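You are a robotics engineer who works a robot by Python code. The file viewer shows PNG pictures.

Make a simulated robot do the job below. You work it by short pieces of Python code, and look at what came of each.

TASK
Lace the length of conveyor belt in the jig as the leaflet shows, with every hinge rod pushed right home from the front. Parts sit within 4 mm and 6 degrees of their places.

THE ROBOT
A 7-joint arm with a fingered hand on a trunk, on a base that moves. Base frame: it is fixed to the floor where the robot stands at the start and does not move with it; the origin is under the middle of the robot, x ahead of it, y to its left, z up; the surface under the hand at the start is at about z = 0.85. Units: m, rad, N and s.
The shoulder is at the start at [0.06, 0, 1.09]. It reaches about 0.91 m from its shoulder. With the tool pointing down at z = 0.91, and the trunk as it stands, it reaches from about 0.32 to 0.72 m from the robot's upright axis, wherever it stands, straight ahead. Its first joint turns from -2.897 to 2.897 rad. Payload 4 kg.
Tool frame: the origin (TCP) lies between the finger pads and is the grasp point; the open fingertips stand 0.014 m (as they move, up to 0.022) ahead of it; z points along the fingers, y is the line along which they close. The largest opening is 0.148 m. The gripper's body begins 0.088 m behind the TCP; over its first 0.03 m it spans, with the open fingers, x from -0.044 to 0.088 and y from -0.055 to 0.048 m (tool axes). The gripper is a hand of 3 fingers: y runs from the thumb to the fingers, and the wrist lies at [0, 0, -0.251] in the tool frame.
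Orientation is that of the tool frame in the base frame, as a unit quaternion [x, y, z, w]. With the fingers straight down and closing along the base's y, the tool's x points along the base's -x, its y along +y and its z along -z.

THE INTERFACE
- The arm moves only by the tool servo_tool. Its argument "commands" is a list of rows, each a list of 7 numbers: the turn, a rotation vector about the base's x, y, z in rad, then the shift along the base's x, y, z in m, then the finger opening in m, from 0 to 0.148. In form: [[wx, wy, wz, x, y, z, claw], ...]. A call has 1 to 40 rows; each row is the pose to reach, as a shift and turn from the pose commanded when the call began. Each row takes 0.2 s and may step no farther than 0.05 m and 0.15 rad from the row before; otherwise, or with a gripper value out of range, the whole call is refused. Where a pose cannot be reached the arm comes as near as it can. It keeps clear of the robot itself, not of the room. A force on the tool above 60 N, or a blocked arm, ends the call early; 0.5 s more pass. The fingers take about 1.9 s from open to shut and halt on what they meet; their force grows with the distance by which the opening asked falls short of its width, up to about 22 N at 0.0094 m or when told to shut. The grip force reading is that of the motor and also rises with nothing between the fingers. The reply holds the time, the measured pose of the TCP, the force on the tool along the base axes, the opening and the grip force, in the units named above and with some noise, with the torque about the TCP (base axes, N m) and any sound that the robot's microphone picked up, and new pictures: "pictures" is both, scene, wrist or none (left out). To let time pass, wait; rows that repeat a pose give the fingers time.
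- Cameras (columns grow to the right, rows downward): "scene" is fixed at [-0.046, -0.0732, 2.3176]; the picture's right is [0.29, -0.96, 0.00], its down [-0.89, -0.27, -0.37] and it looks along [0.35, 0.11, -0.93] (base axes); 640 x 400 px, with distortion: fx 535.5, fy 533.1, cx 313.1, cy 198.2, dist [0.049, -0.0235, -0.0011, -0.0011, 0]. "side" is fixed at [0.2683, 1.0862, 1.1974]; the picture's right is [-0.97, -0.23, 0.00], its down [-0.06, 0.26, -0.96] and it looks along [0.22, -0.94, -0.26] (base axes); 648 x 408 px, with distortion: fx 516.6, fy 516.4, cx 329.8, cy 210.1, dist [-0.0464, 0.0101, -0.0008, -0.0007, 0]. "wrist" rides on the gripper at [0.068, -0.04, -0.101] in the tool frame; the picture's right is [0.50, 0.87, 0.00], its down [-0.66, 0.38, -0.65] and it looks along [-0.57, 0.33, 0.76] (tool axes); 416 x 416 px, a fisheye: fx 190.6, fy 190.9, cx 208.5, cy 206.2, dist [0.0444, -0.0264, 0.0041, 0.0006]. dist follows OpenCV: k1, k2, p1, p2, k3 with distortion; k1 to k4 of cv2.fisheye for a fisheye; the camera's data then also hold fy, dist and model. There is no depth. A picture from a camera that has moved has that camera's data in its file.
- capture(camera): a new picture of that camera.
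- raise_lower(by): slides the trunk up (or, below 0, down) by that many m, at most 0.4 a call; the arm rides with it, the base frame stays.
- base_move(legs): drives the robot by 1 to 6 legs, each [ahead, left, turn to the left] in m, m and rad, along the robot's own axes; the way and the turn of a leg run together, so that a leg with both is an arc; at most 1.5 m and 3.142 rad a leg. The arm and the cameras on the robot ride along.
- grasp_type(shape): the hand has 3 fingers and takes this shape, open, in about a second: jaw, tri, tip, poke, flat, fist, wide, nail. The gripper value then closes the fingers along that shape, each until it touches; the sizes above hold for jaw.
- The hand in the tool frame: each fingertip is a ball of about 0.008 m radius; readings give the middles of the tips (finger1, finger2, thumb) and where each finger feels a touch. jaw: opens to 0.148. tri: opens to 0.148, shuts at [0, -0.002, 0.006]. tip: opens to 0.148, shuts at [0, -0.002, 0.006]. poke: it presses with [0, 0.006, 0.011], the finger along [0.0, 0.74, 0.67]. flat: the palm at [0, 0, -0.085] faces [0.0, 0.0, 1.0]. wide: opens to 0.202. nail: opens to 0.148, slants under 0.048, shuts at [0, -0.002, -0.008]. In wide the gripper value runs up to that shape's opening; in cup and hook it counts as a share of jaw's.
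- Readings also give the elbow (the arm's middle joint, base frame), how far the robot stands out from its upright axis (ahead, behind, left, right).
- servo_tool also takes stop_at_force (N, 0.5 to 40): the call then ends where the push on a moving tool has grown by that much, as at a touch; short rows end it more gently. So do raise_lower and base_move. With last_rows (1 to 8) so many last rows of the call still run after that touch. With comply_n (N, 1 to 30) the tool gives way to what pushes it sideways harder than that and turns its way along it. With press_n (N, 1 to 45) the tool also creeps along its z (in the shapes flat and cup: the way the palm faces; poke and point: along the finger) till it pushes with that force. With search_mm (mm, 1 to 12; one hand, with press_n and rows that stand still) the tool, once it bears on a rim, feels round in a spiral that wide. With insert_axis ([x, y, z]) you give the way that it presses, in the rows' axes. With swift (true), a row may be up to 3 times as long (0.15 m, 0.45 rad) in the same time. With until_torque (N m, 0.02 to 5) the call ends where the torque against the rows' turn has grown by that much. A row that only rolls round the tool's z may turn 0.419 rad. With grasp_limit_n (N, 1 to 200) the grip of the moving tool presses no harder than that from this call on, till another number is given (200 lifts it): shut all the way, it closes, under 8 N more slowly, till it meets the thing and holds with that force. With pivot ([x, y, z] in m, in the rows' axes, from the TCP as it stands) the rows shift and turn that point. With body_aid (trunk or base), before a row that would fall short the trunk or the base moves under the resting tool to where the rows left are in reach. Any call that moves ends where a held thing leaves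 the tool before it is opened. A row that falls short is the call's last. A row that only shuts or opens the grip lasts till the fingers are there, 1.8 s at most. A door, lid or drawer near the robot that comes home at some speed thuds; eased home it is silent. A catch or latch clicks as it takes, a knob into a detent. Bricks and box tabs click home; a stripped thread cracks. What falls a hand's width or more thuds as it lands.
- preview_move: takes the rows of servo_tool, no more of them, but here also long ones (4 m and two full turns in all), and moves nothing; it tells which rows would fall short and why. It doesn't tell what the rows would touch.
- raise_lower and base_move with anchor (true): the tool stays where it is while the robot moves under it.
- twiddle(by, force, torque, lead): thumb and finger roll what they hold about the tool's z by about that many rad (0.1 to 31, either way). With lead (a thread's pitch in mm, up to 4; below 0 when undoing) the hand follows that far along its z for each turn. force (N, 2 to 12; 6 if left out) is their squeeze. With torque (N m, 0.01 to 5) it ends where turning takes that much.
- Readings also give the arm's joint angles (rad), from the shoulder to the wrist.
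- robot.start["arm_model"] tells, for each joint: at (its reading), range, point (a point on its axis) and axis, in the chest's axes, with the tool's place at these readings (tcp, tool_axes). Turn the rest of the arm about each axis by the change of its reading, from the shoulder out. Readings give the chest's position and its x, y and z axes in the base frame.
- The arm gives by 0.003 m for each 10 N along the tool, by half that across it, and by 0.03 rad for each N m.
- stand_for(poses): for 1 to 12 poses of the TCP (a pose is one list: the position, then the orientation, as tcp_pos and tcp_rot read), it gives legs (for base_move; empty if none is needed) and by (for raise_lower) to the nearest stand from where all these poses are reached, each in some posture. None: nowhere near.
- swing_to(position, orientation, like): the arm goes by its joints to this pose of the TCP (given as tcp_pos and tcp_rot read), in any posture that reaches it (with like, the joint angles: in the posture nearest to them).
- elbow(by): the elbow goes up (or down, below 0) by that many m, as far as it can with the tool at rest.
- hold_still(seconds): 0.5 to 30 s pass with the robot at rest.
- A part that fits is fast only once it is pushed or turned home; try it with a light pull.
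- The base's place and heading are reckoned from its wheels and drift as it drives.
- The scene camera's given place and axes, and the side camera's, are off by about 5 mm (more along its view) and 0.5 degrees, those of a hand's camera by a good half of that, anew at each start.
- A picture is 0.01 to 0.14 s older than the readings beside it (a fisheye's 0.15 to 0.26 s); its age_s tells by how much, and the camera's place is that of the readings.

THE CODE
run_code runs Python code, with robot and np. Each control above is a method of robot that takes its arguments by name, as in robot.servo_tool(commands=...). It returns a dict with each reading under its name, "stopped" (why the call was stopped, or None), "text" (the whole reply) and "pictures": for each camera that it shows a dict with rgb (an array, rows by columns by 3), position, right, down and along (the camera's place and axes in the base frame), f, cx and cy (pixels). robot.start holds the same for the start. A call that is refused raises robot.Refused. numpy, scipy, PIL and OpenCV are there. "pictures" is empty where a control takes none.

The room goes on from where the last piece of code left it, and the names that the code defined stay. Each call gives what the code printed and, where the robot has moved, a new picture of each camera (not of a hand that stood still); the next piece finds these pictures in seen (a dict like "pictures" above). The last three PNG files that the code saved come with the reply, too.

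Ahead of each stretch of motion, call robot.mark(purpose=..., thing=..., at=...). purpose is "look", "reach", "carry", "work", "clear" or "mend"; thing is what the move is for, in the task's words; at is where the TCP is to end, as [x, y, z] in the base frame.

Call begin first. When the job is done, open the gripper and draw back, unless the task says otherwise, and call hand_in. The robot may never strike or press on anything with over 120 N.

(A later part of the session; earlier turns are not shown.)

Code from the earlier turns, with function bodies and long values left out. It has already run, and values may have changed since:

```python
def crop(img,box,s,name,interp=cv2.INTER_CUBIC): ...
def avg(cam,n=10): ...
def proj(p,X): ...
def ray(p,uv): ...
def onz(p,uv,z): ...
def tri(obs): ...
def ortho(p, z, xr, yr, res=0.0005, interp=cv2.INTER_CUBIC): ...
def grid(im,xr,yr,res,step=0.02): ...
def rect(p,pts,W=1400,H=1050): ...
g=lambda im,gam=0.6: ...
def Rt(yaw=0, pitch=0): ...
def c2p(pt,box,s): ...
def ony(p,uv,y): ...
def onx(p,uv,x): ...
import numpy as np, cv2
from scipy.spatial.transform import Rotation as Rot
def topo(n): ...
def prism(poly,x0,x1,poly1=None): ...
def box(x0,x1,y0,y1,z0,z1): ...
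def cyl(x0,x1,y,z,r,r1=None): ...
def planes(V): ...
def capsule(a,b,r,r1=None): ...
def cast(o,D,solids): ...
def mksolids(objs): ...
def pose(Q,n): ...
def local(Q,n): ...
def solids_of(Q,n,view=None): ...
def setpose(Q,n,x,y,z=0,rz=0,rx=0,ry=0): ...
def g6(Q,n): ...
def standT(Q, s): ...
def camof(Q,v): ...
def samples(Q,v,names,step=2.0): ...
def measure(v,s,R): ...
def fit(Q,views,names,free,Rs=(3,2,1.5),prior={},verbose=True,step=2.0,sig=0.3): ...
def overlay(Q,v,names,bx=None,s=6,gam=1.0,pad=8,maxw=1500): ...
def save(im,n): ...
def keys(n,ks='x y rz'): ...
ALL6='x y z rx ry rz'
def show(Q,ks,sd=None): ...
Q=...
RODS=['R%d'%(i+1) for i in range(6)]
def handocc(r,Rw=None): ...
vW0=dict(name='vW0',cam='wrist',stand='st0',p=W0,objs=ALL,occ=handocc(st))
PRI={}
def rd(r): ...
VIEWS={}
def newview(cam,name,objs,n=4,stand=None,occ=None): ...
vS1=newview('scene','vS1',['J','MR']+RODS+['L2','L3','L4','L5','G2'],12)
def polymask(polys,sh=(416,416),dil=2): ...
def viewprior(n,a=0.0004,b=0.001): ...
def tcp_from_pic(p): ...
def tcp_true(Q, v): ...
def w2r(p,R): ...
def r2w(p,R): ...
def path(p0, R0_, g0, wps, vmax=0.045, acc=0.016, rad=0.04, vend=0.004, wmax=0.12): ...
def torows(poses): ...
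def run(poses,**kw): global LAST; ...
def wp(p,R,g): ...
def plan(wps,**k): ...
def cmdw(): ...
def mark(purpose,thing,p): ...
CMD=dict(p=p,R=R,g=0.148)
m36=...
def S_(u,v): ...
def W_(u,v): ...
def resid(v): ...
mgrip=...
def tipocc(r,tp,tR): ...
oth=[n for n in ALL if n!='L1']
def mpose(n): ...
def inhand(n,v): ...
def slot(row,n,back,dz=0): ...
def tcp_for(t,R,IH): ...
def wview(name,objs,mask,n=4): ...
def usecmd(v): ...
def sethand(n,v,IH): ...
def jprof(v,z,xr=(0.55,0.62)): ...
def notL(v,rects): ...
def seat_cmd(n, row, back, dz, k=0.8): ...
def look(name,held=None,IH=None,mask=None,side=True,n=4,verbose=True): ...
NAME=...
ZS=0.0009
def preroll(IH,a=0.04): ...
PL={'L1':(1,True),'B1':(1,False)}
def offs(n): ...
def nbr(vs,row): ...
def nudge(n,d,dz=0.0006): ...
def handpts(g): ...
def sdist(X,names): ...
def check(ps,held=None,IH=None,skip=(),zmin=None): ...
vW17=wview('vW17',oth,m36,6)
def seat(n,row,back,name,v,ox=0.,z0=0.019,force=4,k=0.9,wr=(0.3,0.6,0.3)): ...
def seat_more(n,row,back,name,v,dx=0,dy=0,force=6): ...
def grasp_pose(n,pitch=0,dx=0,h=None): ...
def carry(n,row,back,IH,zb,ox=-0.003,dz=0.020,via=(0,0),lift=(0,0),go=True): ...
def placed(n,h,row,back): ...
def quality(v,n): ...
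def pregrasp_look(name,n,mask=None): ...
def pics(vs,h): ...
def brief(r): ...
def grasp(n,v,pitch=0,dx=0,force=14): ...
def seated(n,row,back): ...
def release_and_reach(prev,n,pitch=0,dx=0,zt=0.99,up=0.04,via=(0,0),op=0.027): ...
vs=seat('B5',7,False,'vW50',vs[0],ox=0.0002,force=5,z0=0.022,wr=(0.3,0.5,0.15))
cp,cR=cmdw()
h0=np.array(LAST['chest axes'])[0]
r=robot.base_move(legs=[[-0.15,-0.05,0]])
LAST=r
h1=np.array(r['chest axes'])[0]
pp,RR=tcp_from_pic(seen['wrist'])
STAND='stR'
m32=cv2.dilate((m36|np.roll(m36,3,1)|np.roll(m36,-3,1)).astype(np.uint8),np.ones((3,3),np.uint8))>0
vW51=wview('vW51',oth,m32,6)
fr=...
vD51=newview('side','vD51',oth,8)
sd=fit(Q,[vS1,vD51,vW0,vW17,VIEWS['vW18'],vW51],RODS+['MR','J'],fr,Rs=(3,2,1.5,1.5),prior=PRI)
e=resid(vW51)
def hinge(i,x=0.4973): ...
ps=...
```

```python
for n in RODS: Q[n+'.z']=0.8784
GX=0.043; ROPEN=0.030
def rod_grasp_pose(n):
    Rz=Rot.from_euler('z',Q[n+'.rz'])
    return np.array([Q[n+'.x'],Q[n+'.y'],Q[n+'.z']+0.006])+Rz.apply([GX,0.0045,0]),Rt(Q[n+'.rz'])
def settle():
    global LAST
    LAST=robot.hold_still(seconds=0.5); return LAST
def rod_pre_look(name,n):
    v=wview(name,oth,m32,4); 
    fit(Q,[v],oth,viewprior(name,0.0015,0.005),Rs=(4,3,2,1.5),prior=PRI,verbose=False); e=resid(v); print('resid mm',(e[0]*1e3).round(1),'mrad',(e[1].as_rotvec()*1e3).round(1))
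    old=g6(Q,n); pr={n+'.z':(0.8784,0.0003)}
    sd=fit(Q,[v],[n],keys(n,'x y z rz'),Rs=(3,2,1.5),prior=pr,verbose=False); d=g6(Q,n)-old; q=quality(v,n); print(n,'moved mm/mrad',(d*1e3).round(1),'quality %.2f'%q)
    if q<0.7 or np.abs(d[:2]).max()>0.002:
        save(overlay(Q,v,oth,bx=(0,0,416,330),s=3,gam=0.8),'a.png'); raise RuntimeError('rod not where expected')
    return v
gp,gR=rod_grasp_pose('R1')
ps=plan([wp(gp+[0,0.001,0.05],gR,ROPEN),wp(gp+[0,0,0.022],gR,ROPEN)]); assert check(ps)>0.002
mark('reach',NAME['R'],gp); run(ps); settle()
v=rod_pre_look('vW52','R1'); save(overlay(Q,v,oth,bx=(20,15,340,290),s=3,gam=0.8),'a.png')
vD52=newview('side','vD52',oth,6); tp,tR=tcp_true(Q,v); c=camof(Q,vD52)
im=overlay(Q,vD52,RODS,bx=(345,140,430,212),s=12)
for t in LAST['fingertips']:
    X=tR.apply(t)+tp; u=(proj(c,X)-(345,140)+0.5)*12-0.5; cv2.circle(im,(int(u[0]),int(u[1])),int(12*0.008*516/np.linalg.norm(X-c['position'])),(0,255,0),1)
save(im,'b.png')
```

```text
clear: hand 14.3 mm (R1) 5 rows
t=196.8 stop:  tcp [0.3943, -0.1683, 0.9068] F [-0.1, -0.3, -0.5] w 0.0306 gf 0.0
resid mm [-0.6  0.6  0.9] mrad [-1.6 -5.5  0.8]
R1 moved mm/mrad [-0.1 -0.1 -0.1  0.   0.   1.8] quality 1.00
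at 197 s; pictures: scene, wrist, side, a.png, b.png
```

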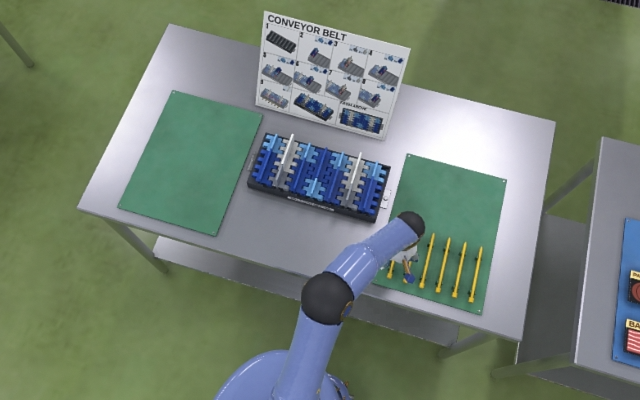

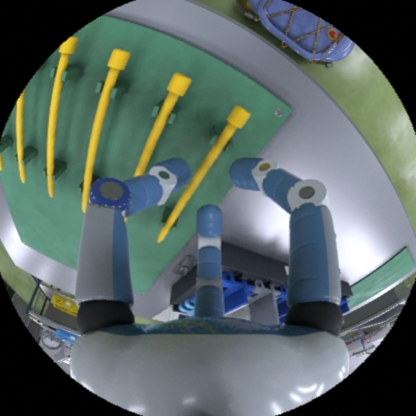

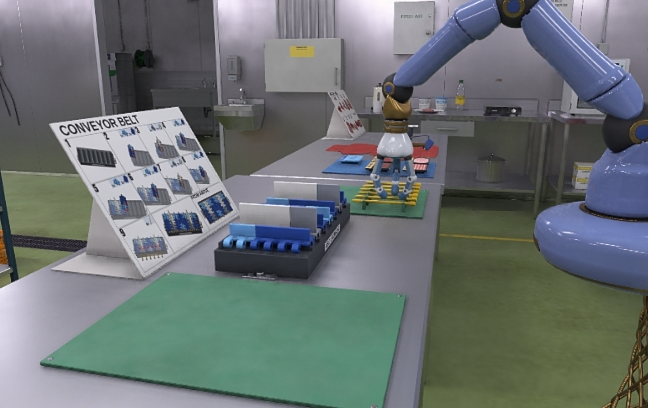

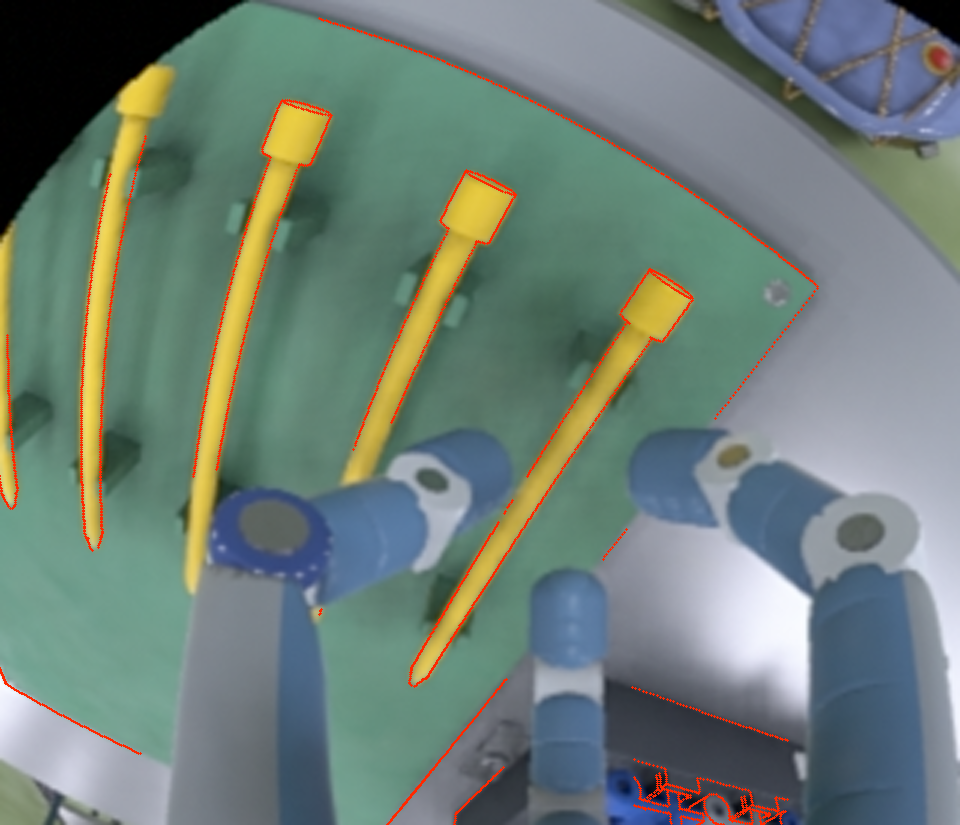

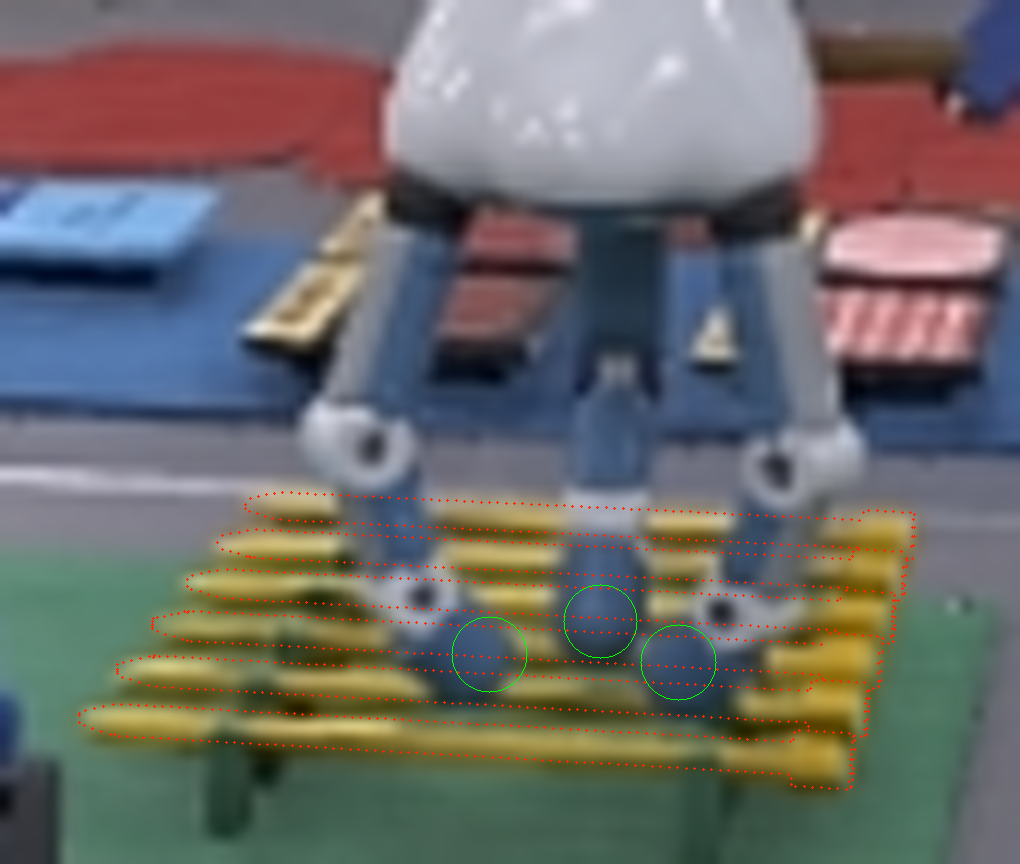

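```python
def rod_axis(n):
    t,R=mpose(n); return t,R.apply([1,0,0])
def rod_look(name,h,IH,side=True,Rs=(4,3,2,1.5),mask=None):
    objs=list(oth)+[h]; v=wview(name,objs,mgrip if mask is None else mask,4)
    fit(Q,[v],oth,viewprior(name,0.0015,0.005),Rs=(4,3,2,1.5),prior=PRI,verbose=False); e=resid(v); print('resid mm',(e[0]*1e3).round(1),'mrad',(e[1].as_rotvec()*1e3).round(1))
    v['occ']=tipocc(LAST,*tcp_true(Q,v)); vs=[v]
    if IH is not None: sethand(h,v,IH); Q[h+'.rx']=0.
    if side: d=newview('side',name+'d',objs,6,occ=v['occ']); d['rs']=0.7; vs.append(d)
    ks=keys(h,'x y z ry rz'); pr={k:(Q[k],0.003 if '.r' not in k else 0.05) for k in ks}
    sd=fit(Q,vs,[h],ks,Rs=Rs,prior=pr,verbose=False); show(Q,ks,sd)
    tp,tR=tcp_true(Q,v); t,a=rod_axis(h); tl=tR.inv().apply(t-tp); al=tR.inv().apply(a); print('rod at TCP (tool) mm',((tl-al*tl[0]/al[0])*1e3).round(1),'head x %.1f'%(tl[0]*1e3),'dir',al.round(3),'q',[round(quality(w,h),2) for w in vs])
    return vs
def rod_grasp(n,v,force=10):
    ep,_=resid(v); gp,gR=rod_grasp_pose(n); gp=gp-ep*[0.5,0.7,0.6]
    ps=plan([wp(gp,gR,ROPEN)],acc=0.012); assert check(ps,skip=[n])>0.002
    ps+=[(ps[-1][0],ps[-1][1],0.0)]*2
    mark('reach',NAME['R'],gp); r=run(ps,grasp_limit_n=force); print(r['fingertips'],r.get('touch'))
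    oth.remove(n); h=n+'h'; setpose(Q,h,Q[n+'.x'],Q[n+'.y'],Q[n+'.z'],Q[n+'.rz'])
    vs=rod_look('g'+n,h,None,side=False); return vs
vs=rod_grasp('R1',v)
save(overlay(Q,vs[0],oth+['R1h'],bx=(100,70,320,290),s=4,gam=0.8),'a.png')
```

```text
clear: hand 6.1 mm (R2) 3 rows
t=199.8 stop:  tcp [0.3935, -0.1691, 0.8849] F [-0.8, 0.4, 0.3] w 0.0061 gf 10.0
[[0.008, 0.006, 0.0043], [-0.0063, 0.0064, 0.0057], [-0.0005, -0.0128, 0.0064]] [[0.0056, 0.0005, 0.0046], [-0.0044, 0.0014, 0.0053], [-0.0009, -0.007, 0.0067]]
resid mm [-1.5 -0.1  0.8] mrad [-2.1 -6.3 -0.4]
R1h.x=349.20(0.18)  R1h.y=-175.97(0.28)  R1h.z=878.09(0.86)  R1h.ry=6.87(5.96)  R1h.rz=-11.77(2.06)
rod at TCP (tool) mm [ 0.  -3.9  6.7] head x 42.4 dir [-1.    -0.006  0.013] q [0.98]
at 200 s; pictures: scene, wrist, side, a.png
```

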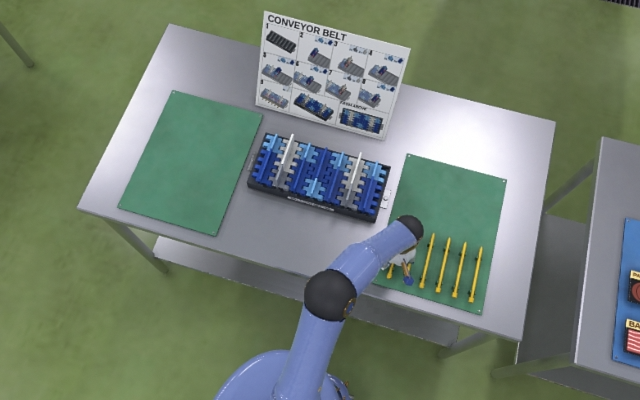

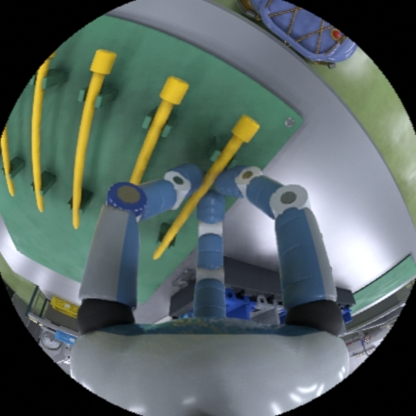

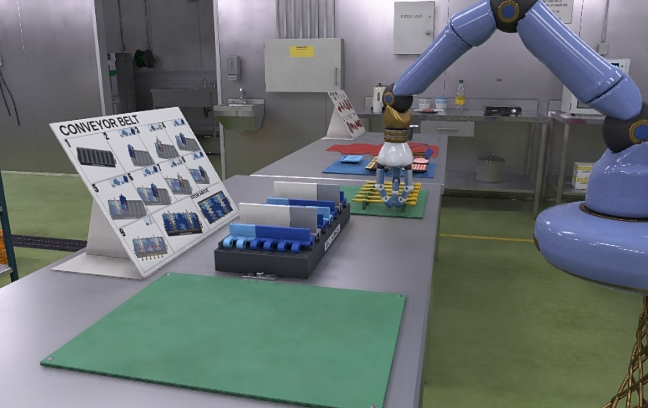

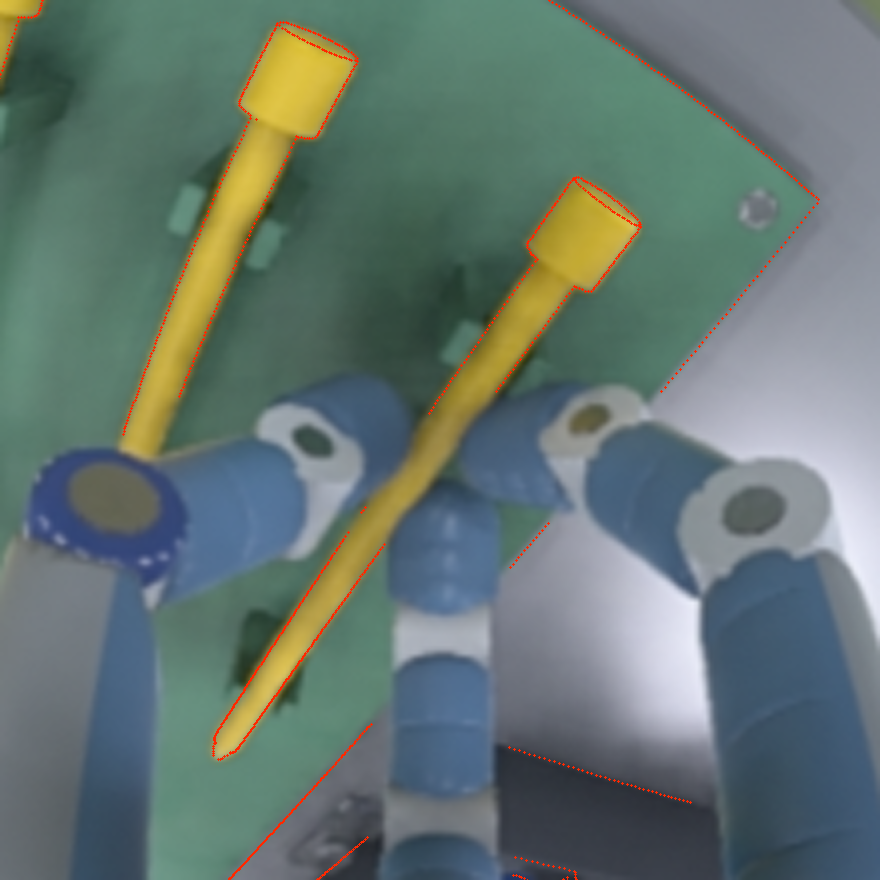

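```python
def rod_cmd(h,v,i,gap,use=(0.8,0.8,0.8)):
    # commanded world pose that lays the held rod on hinge i with its point 'gap' before the hole
    t,a=rod_axis(h); tip=t+a*Q['rl']; ax=np.array([np.cos(Q['J.rz']),np.sin(Q['J.rz']),0]); dR=Rot.from_rotvec(np.cross(a,ax)); cp,cR=cmdw(); ep,_=resid(v)
    return hinge(i)-ax*gap+dR.apply(cp-tip)+ep*(1-np.array(use)),dR*cR,ax
def rod_carry(n,i,v,gap=0.010):
    h=n+'h'; IH=inhand(h,v); cp,cR=cmdw(); hp,hR,ax=rod_cmd(h,v,i,gap,use=(0,0,0))
    ps=plan([wp(cp+[-0.002,0,0.018],cR,0),wp(cp+[-0.022,0.02,0.038],cR,0),wp(hp+[-0.010,-0.02,0.012],hR,0),wp(hp,hR,0)],rad=0.02)
    c=check(ps,h,IH); pv=robot.preview_move(commands=torows(ps))['text'].split('\n')[0]; assert c>0.002 and 'every row' in pv
    mark('carry',NAME['R'],hp); run(ps); settle(); print(LAST['fingertips'],LAST['gripper_width'],LAST['grasp_force']); return IH
def rod_report(h,i):
    t,a=rod_axis(h); tip=t+a*Q['rl']; print('tip - hole mm',((tip-hinge(i))*1e3).round(1),'dir mrad (yaw,up)',round(1e3*(a[1]-Q['J.rz']),1),round(1e3*a[2],1)); return tip-hinge(i),a
def rod_pics(vs,h,i):
    save(overlay(Q,vs[0],oth+[h],bx=(110,90,300,320),s=4,gam=0.7),'a.png')
    if len(vs)>1: save(overlay(Q,vs[1],[h],pad=14,maxw=1100,gam=0.7),'b.png')
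IH=rod_carry('R1',1,vs[0])
vs=rod_look('vW53','R1h',IH,Rs=(7,5,3,2,1.5)); rod_report('R1h',1); rod_pics(vs,'R1h',1)
```

```text
clear: hand 12.4 mm (R2), part 8.2 mm (J at [0.487 0.22  0.896]) 13 rows
t=203.0 stop:  tcp [0.3794, 0.2273, 0.9052] F [-1.4, 0.7, 0.3] w 0.0055 gf 9.8
[[0.0062, 0.005, 0.0042], [-0.0053, 0.0051, 0.0041], [0.0003, -0.012, 0.0067]] 0.0055 10.0
resid mm [ 1.9 -0.5  0.1] mrad [ 0.1 -7.9 -1.6]
R1h.x=338.21(0.13)  R1h.y=220.40(0.11)  R1h.z=899.00(0.29)  R1h.ry=-12.61(2.82)  R1h.rz=6.38(1.19)
rod at TCP (tool) mm [ 0.  -3.1  5.7] head x 42.1 dir [-1.     0.004  0.002] q [0.99, 0.92]
tip - hole mm [-7.8  1.3  2.5] dir mrad (yaw,up) 8.7 12.6
at 203 s; pictures: scene, wrist, side, a.png, b.png
```

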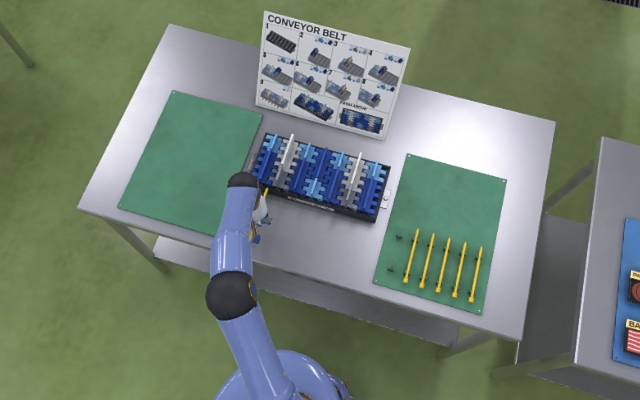

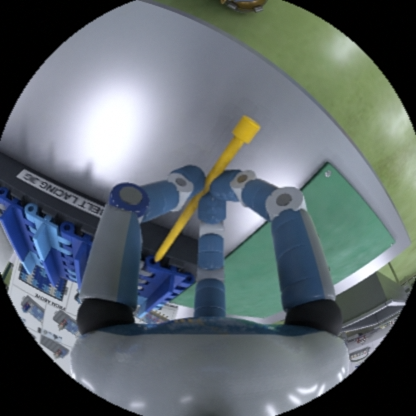

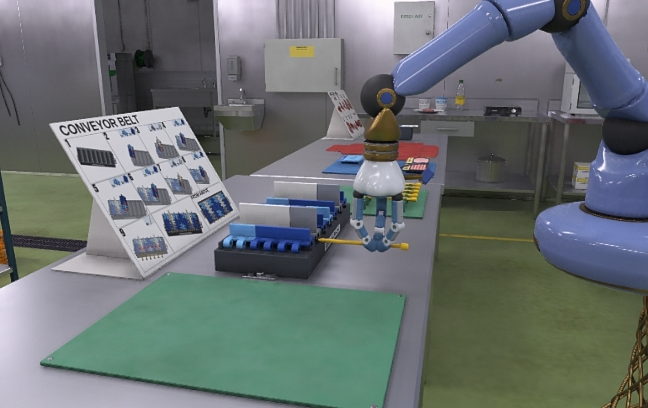

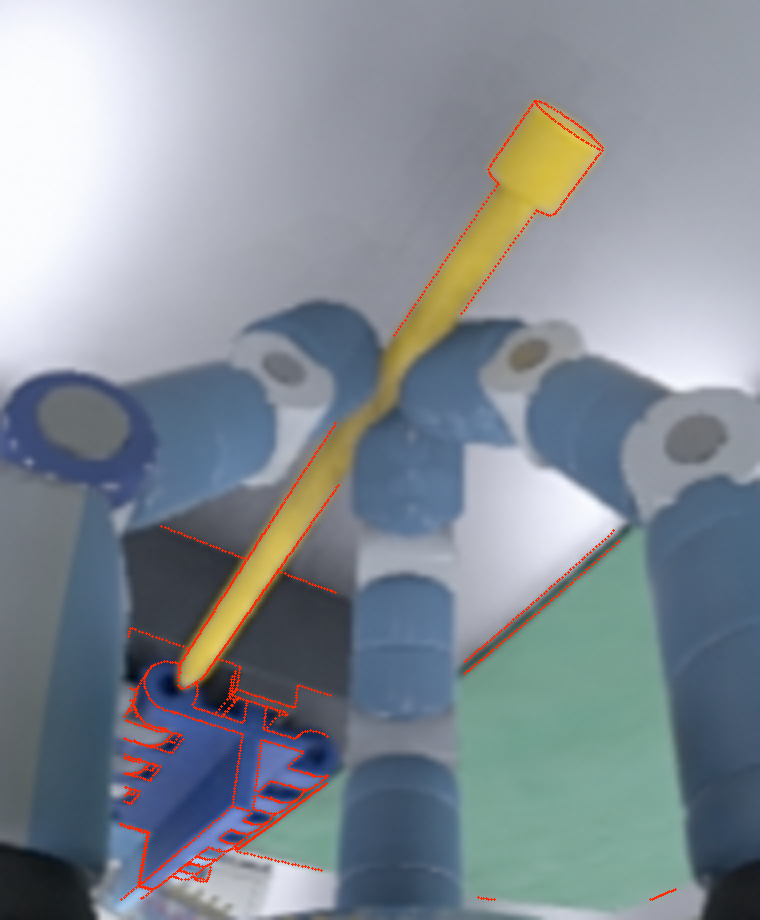

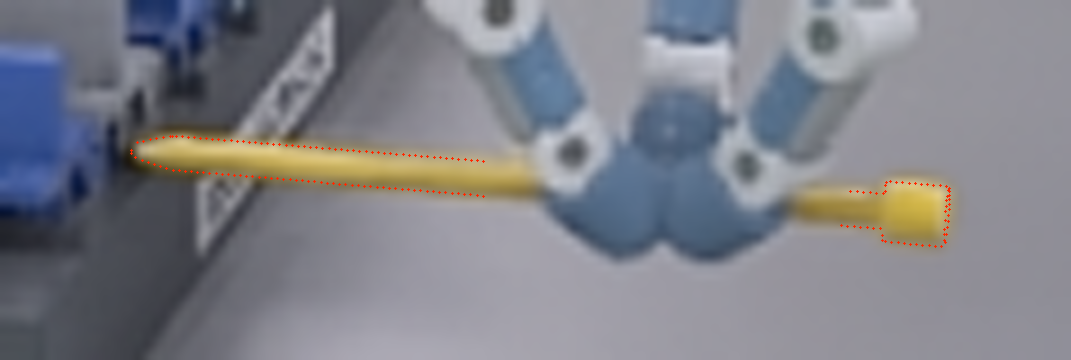

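```python
def rod_insert(n,i,v,force=6,ro=0.022):
    h=n+'h'; IH=inhand(h,v); p0,Rr,ax=rod_cmd(h,v,i,0.0); names=[a for a in oth]
    hp,rad=handpts(ro); depth=0.04
    while depth<0.07 and sdist(Rr.apply(hp)+p0+ax*(depth+0.001),names)[0].min()-rad>0.0045: depth+=0.001
    print('depth',round(depth,3))
    ds=[-0.006,-0.003]+list(np.linspace(0.001,depth,int(np.ceil(depth/0.005))))
    ps=[wp(p0+ax*d,Rr,0) for d in ds]
    mark('work',NAME['R'],p0+ax*depth); r=run(ps,stop_at_force=force); print(r['ft_torque'])
    if r['stopped']:
        d=(cmdw()[0]-p0)@ax; CMD['p']=w2r(p0+ax*d,Rr)[0]
    return IH,r
IH,r=rod_insert('R1',1,vs[0])
vs=rod_look('vW54','R1h',IH,Rs=(5,3,2,1.5)); rod_report('R1h',1); rod_pics(vs,'R1h',1)
```

```text
depth 0.057
t=206.7 stop:  tcp [0.4456, 0.2275, 0.9038] F [0.4, -0.3, -0.9] w 0.0055 gf 10.2
[0.03, 0.03, 0.03]
resid mm [-1.1 -0.1  0.3] mrad [-4.4 -5.8  1.4]
R1h.x=400.25(0.15)  R1h.y=220.58(0.14)  R1h.z=898.66(0.38)  R1h.ry=-12.32(6.97)  R1h.rz=-8.38(2.61)
rod at TCP (tool) mm [ 0.  -3.3  5.2] head x 42.2 dir [-1.    -0.005 -0.012] q [0.97, 0.72]
tip - hole mm [54.3 -0.7  2.1] dir mrad (yaw,up) -6.1 12.3
at 207 s; pictures: scene, wrist, side, a.png, b.png
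```

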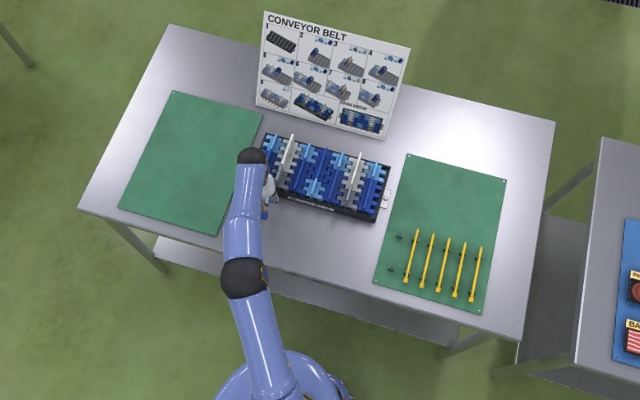

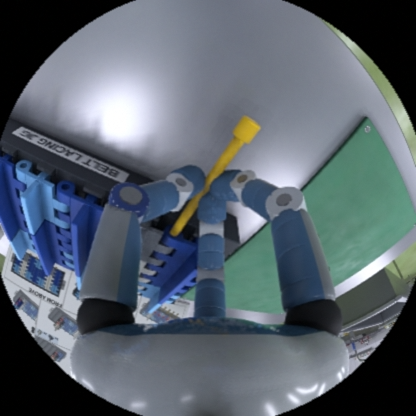

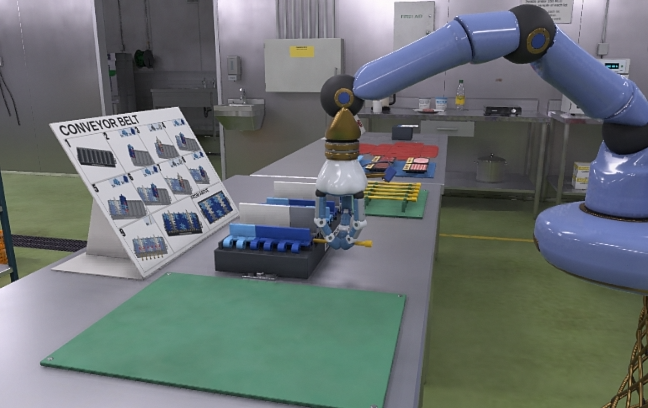

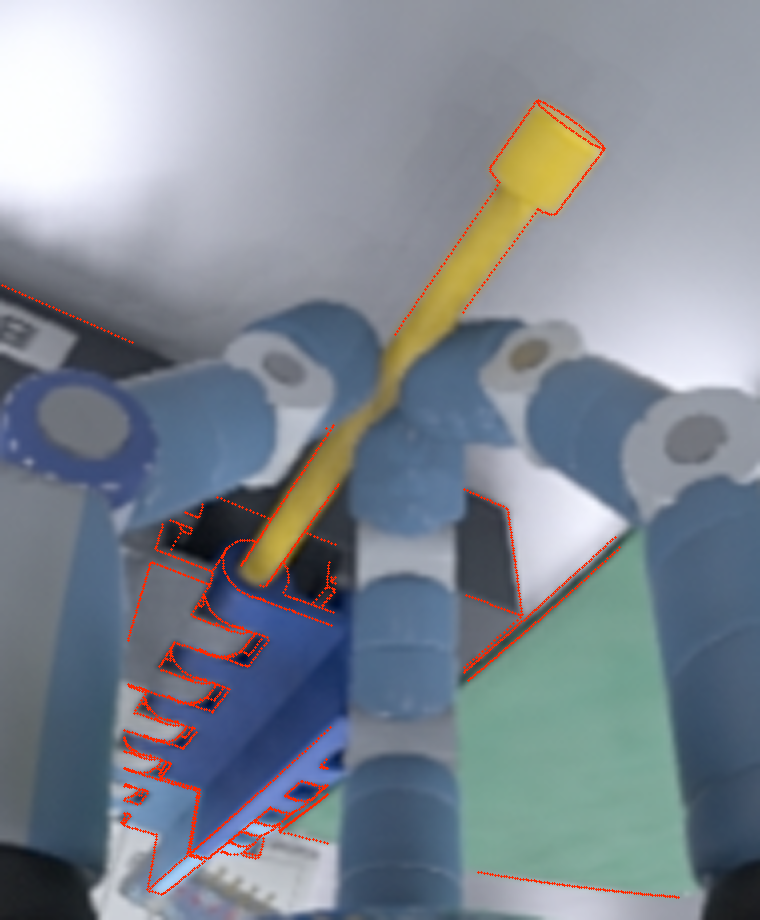

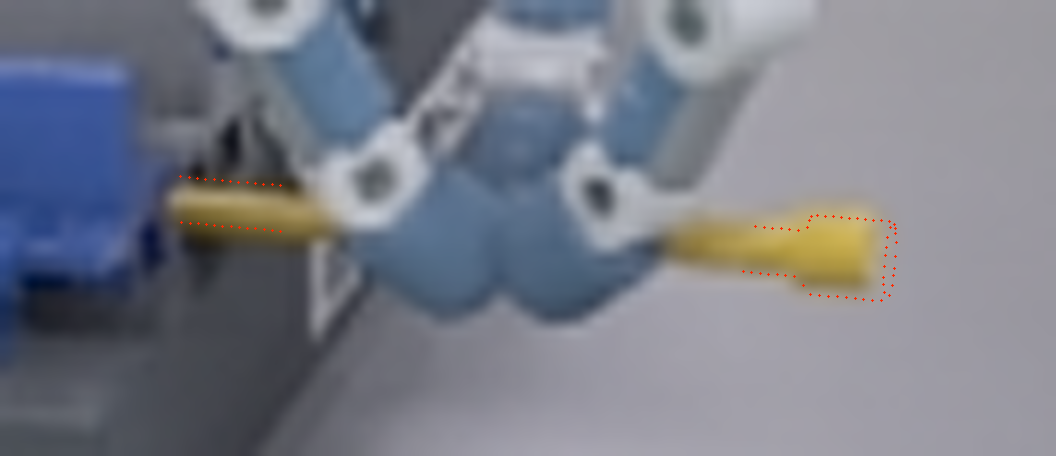

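```python
PT=0.95
def tipoff(pt=PT): return Rt(Q['J.rz'],pt).apply([-0.0065,0.0037,0.005])
def rod_release(n,i,depth,ro=0.022,go=True):
    cp,cR=cmdw(); hx=hinge(i)[0]+depth-Q['rl']; c=hinge(i,hx); setpose(Q,n,*c,rz=Q['J.rz'])
    if n not in oth: oth.append(n)
    Rp=Rt(Q['J.rz'],PT); st=hinge(i,hx-Q['hl'])-[0.008+0.007,0,0.001]-tipoff()
    if go:
        mark('clear',NAME['R'],cp+[0,0,0.025]); ps=[wp(cp,cR,ro)]; run(ps)
    ps=plan([wp(cp+[-0.004,0,0.026],cR,ro),wp([st[0]+0.004,st[1],cp[2]+0.028],Rt(Q['J.rz'],0.8),0),wp(st+[-0.006,0,0.008],Rp,0),wp(st,Rp,0)],rad=0.015,wmax=0.14)
    c1=check(ps,skip=[n]); 
    seq=ps[2:]; old=dict(CMD); CMD.update(p=ps[1][0],R=ps[1][1],g=ps[1][2]); c2=check(seq); CMD.update(old)
    pv=robot.preview_move(commands=torows(ps))['text'].split('\n')[0]; print(pv)
    assert c1>0.002 and c2>0.002 and 'every row' in pv
    mark('reach',NAME['R'],st); run(ps); settle(); print(LAST['fingertips'],LAST['gripper_width'],LAST['grasp_force'])
rod_release('R1',1,0.057)
vW55=newview('wrist','vW55',oth,4,STAND); vD55=newview('side','vD55',oth,4)
crop(vW55['p']['rgb'],(100,90,320,290),4,'a.png'); crop(vD55['p']['rgb'],(300,200,450,280),8,'b.png')
```

```text
t=208.0 stop:  tcp [0.4455, 0.2275, 0.904] F [0.2, 0.2, -0.3] w 0.0226 gf 0.1
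clear: hand 5.9 mm (B1) 13 rows
clear: hand 2.8 mm (R1) 11 rows
every row is in reach
t=211.1 stop:  tcp [0.3675, 0.221, 0.8965] F [-0.1, -0.9, -0.1] w 0.0001 gf 10.3
[[0.0066, 0.0028, 0.0058], [-0.0055, 0.0025, 0.0061], [0.0005, -0.0066, 0.0054]] 0.0001 10.4
at 212 s; pictures: scene, wrist, side, a.png, b.png
```

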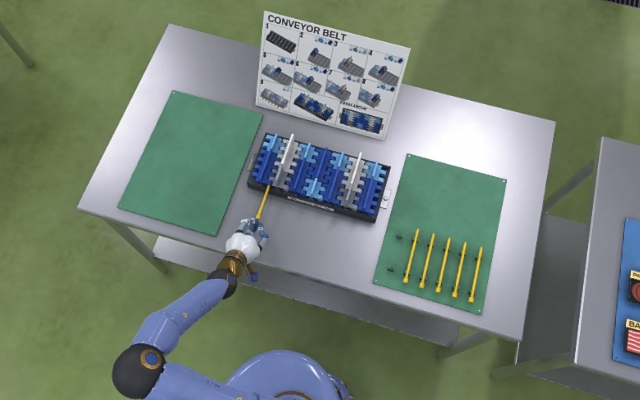

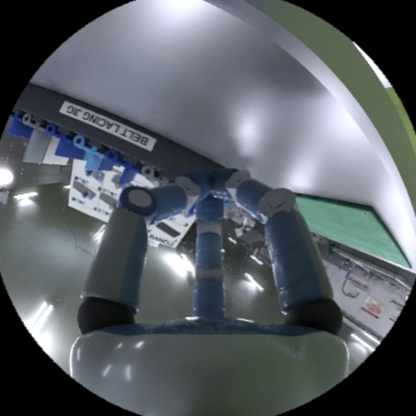

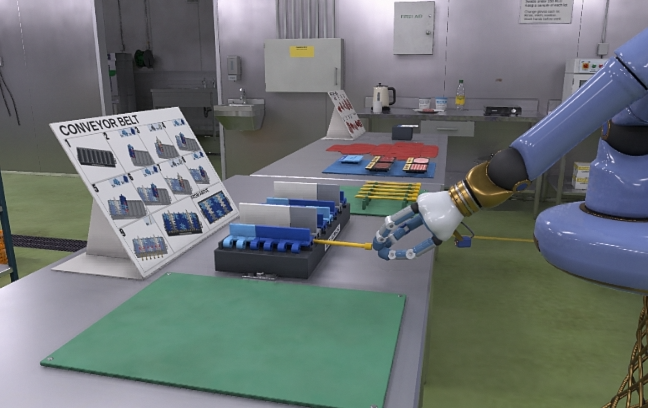

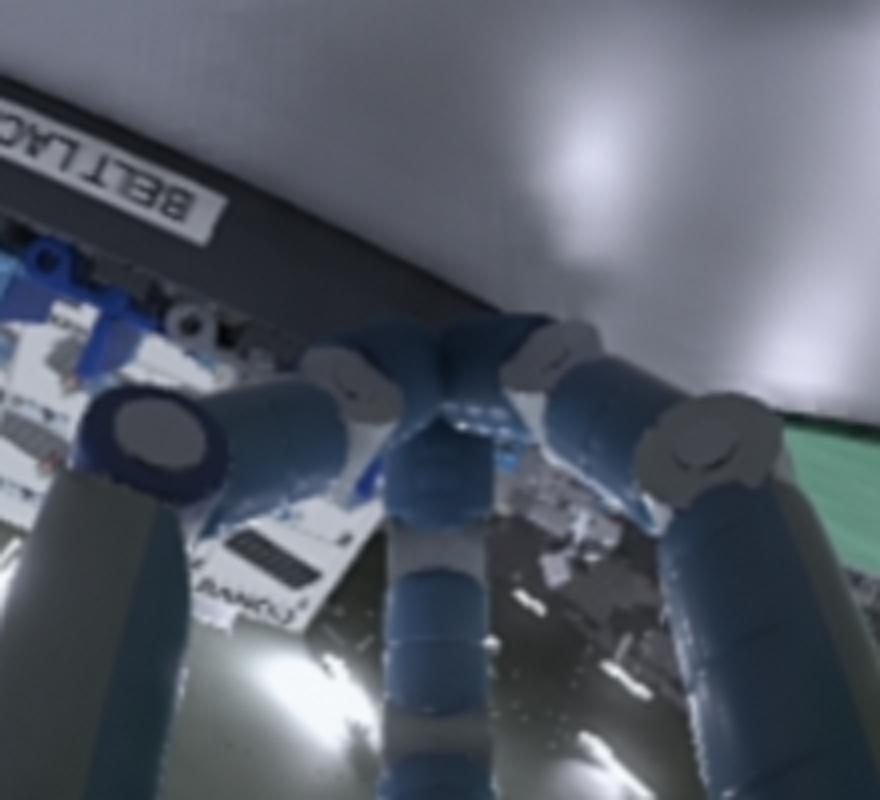

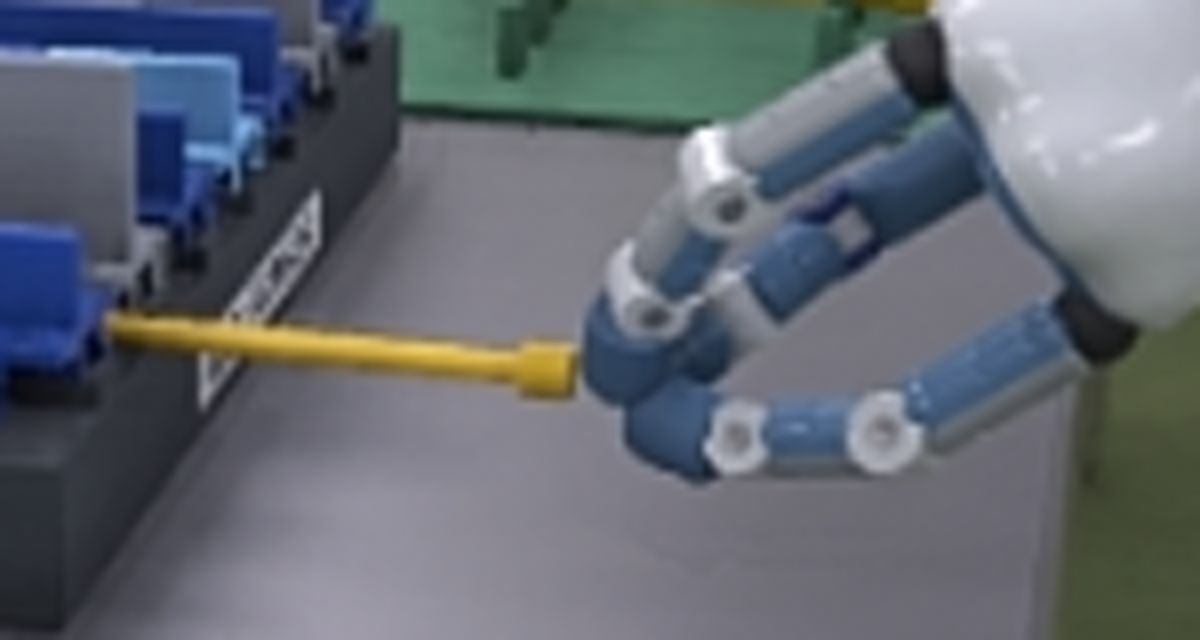

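```python
mshut=polymask([np.array(a)/4+(100,90) for a in ([(300,345),(350,315),(420,308),(540,310),(605,330),(615,365),(680,392),(760,388),(790,430),(900,620),(1000,950),(1040,1304),(-140,1304),(-120,950),(-70,800),(0,620),(60,470),(80,395),(160,378),(215,390)],[(150,520),(400,420),(520,430),(700,540),(700,900),(150,900)])],dil=2)
def push_look(name,n):
    v=wview(name,oth,mshut,4); v['occ']=[]
    fit(Q,[v],[a for a in oth if a[0]!='R'],viewprior(name,0.001,0.005),Rs=(4,3,2,1.5),prior=PRI,verbose=False); e=resid(v); print('resid mm',(e[0]*1e3).round(1),'mrad',(e[1].as_rotvec()*1e3).round(1))
    tp,tR=tcp_true(Q,v); d=newview('side',name+'d',oth,6,occ=tipocc(LAST,tp,tR)); s=newview('scene',name+'s',oth,6,occ=d['occ'])
    ks=keys(n,'x y z ry rz'); pr={k:(Q[k],a) for k,a in zip(ks,(0.005,0.001,0.002,0.02,0.008))}
    sd=fit(Q,[d,s],[n],ks,Rs=(3,2,1.5),prior=pr,verbose=False); t,a=rod_axis(n); he=t-a*Q['hl']; show(Q,ks,sd)
    tip=tR.apply(LAST['fingertips'][1])+tp; print('head end',he.round(4),'far tip',tip.round(4),'diff mm',((tip-he)*1e3).round(1),'q',round(quality(d,n),2))
    return v,d,he,tip,tp,tR
v,d,he,tip,tp,tR=push_look('vW56','R1'); c=camof(Q,d)
bx=(305,215,405,270); im=overlay(Q,d,['R1'],bx=bx,s=11)
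for t in LAST['fingertips']:
    X=tR.apply(t)+tp; u=(proj(c,X)-bx[:2]+0.5)*11-0.5; cv2.circle(im,(int(u[0]),int(u[1])),int(11*0.008*516/np.linalg.norm(X-c['position'])),(0,255,0),1)
save(im,'b.png')
```

```text
resid mm [-0.1  0.1  0.6] mrad [-2.7 -9.1  4.7]
R1.x=402.29(0.60)  R1.y=220.42(0.38)  R1.z=895.08(0.29)  R1.ry=-27.41(6.23)  R1.rz=-1.04(6.21)
head end [0.3902 0.2204 0.8947] far tip [0.3761 0.2192 0.8966] diff mm [-14.2  -1.2   1.9] q 0.72
at 212 s; pictures: b.png
```

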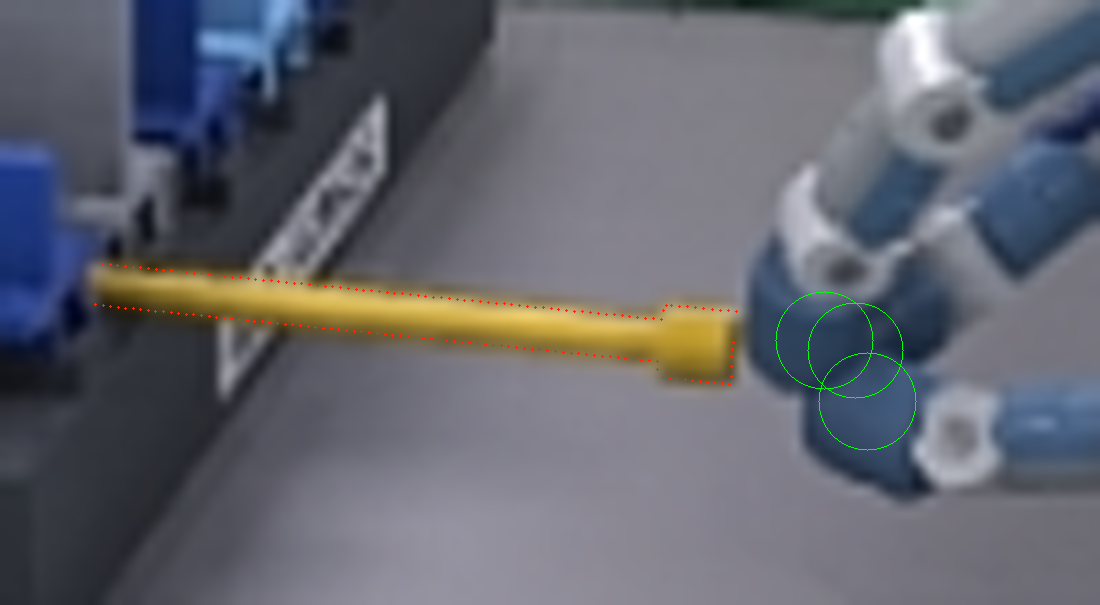

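```python
def rod_push(n,i,tip,force=9,over=0.004):
    cp,cR=cmdw(); h=hinge(i); end=np.array([h[0]-Q['hl']-0.008+over,h[1],h[2]-0.0005]); D=end-tip; L=D[0]
    ds=list(np.linspace(0.004,L-0.013,int(np.ceil((L-0.013)/0.005))))+list(np.linspace(L-0.013,L,9)[1:])
    ps=[wp(cp+D*[d/L,min(1,d/0.06),min(1,d/0.06)],cR,0) for d in ds]
    mark('work',NAME['R'],cp+D); r=run(ps,stop_at_force=force,grasp_limit_n=20); print(r['fingertips'],r.get('touch'),r['ft_torque'])
    if r['stopped']:
        x=cmdw()[0][0]; CMD['p']=w2r(np.r_[x,(cp+D)[1:]],cR)[0]
    print('ball x at %.4f, would be %.4f at home'%(tip[0]+cmdw()[0][0]-cp[0],h[0]-Q['hl']-0.008)); return r
r=rod_push('R1',1,tip)
vD57=newview('side','vD57',oth,6)
setpose(Q,'R1',*hinge(1),rz=Q['J.rz'])
save(overlay(Q,vD57,['R1','B1'],bx=(290,215,370,275),s=12),'b.png')
```

```text
t=217.3 stop:  tcp [0.4718, 0.2208, 0.8974] F [-4.3, -0.4, 0.0] w 0.0001 gf 19.7
[[0.0054, 0.003, 0.0054], [-0.0055, 0.0028, 0.0048], [0.0001, -0.006, 0.0051]] None [0.01, -0.01, -0.01]
ball x at 0.4812, would be 0.4772 at home
at 217 s; pictures: scene, wrist, side, b.png
```

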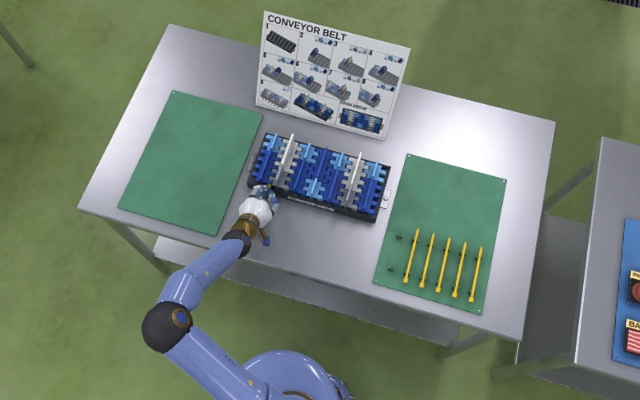

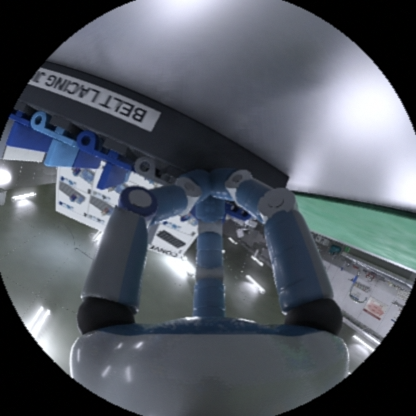

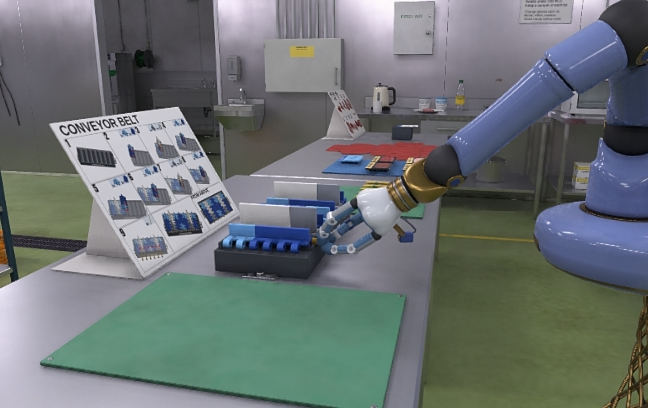

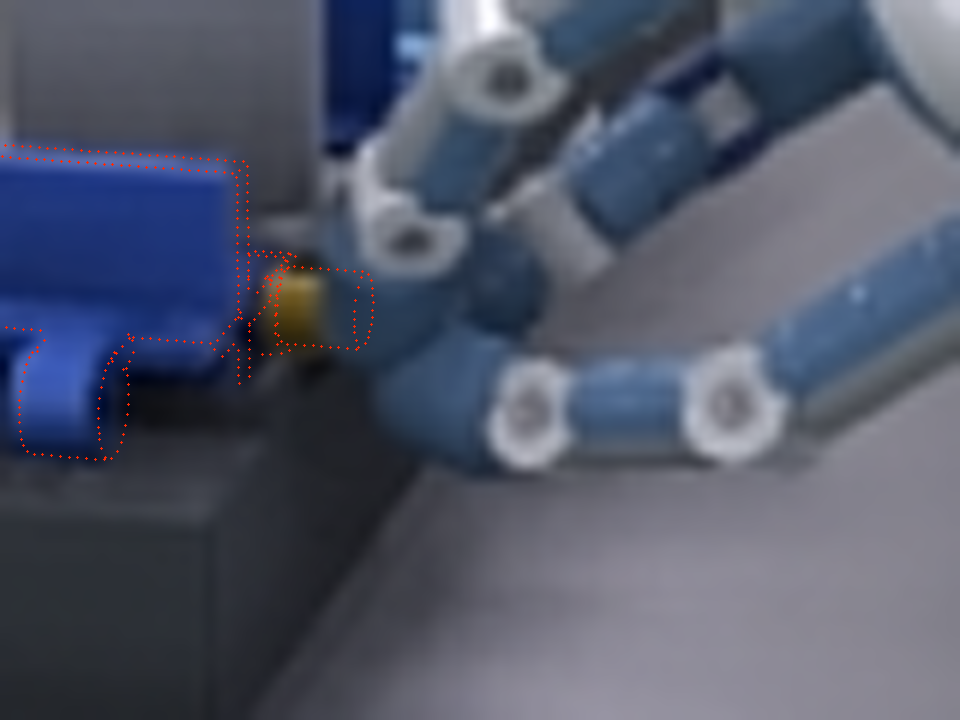

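```python
cp,cR=cmdw(); ps=[wp(cp+[d,0,0],cR,0) for d in np.arange(1,8)*0.001]
mark('work',NAME['R'],cp+[0.004,0,0]); r=run(ps,stop_at_force=11); print(r['text'])
if r['stopped']: CMD['p']=w2r(np.r_[cmdw()[0][0],cp[1:]],cR)[0]
vD58=newview('side','vD58',oth,6)
save(np.concatenate([overlay(Q,w,['R1','B1'],bx=(295,222,345,262),s=13) for w in (vD57,vD58)],1),'b.png')
```

```text
t=219.1 stop: stopped in row 7: the force on the tool changed by as much a tcp [0.4723, 0.2209, 0.8971] F [-6.1, 0.3, 0.6] w 0.0001 gf 20.2
   now at (world) [0.4726 0.2164 0.8966]
time_s: 219.1
tcp_pos: [0.4723, 0.2209, 0.8971]
tcp_rot: [-0.001, 0.889, 0.0, 0.458]
contact_force: [-6.1, 0.3, 0.6]
ft_torque: [0.02, -0.02, 0.0]
gripper_width: 0.0001
grasp_force: 20.2
shape: jaw
fingertips: [[0.006, 0.0025, 0.0063], [-0.0036, 0.0024, 0.0042], [0.0001, -0.006, 0.0051]]
joint angles: [-1.278, 0.998, -0.874, 1.902, 0.145, -0.216, -0.764]
elbow: [0.0216, 0.2419, 1.2517]
joints allow a turn about the tool's z of: [6.283, -4.189]
trunk travel left (down, up): [-0.525, 0.065]
robot x, y, heading: [-0.1512, -0.0299, 0.005]
stands out: [0.643, 0.302, 0.349, 0.301]
chest position: [-0.1514, -0.0345, 1.089]
chest axes: [[1.0, 0.0054, 0.0005], [-0.0054, 1.0, -0.0002], [-0.0005, 0.0002, 1.0]]
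stopped in row 7: the force on the tool changed by as much as was asked; the commanded pose now lies on the row's line, as far along as the tool got
at 219 s; pictures: scene, wrist, side, b.png
```

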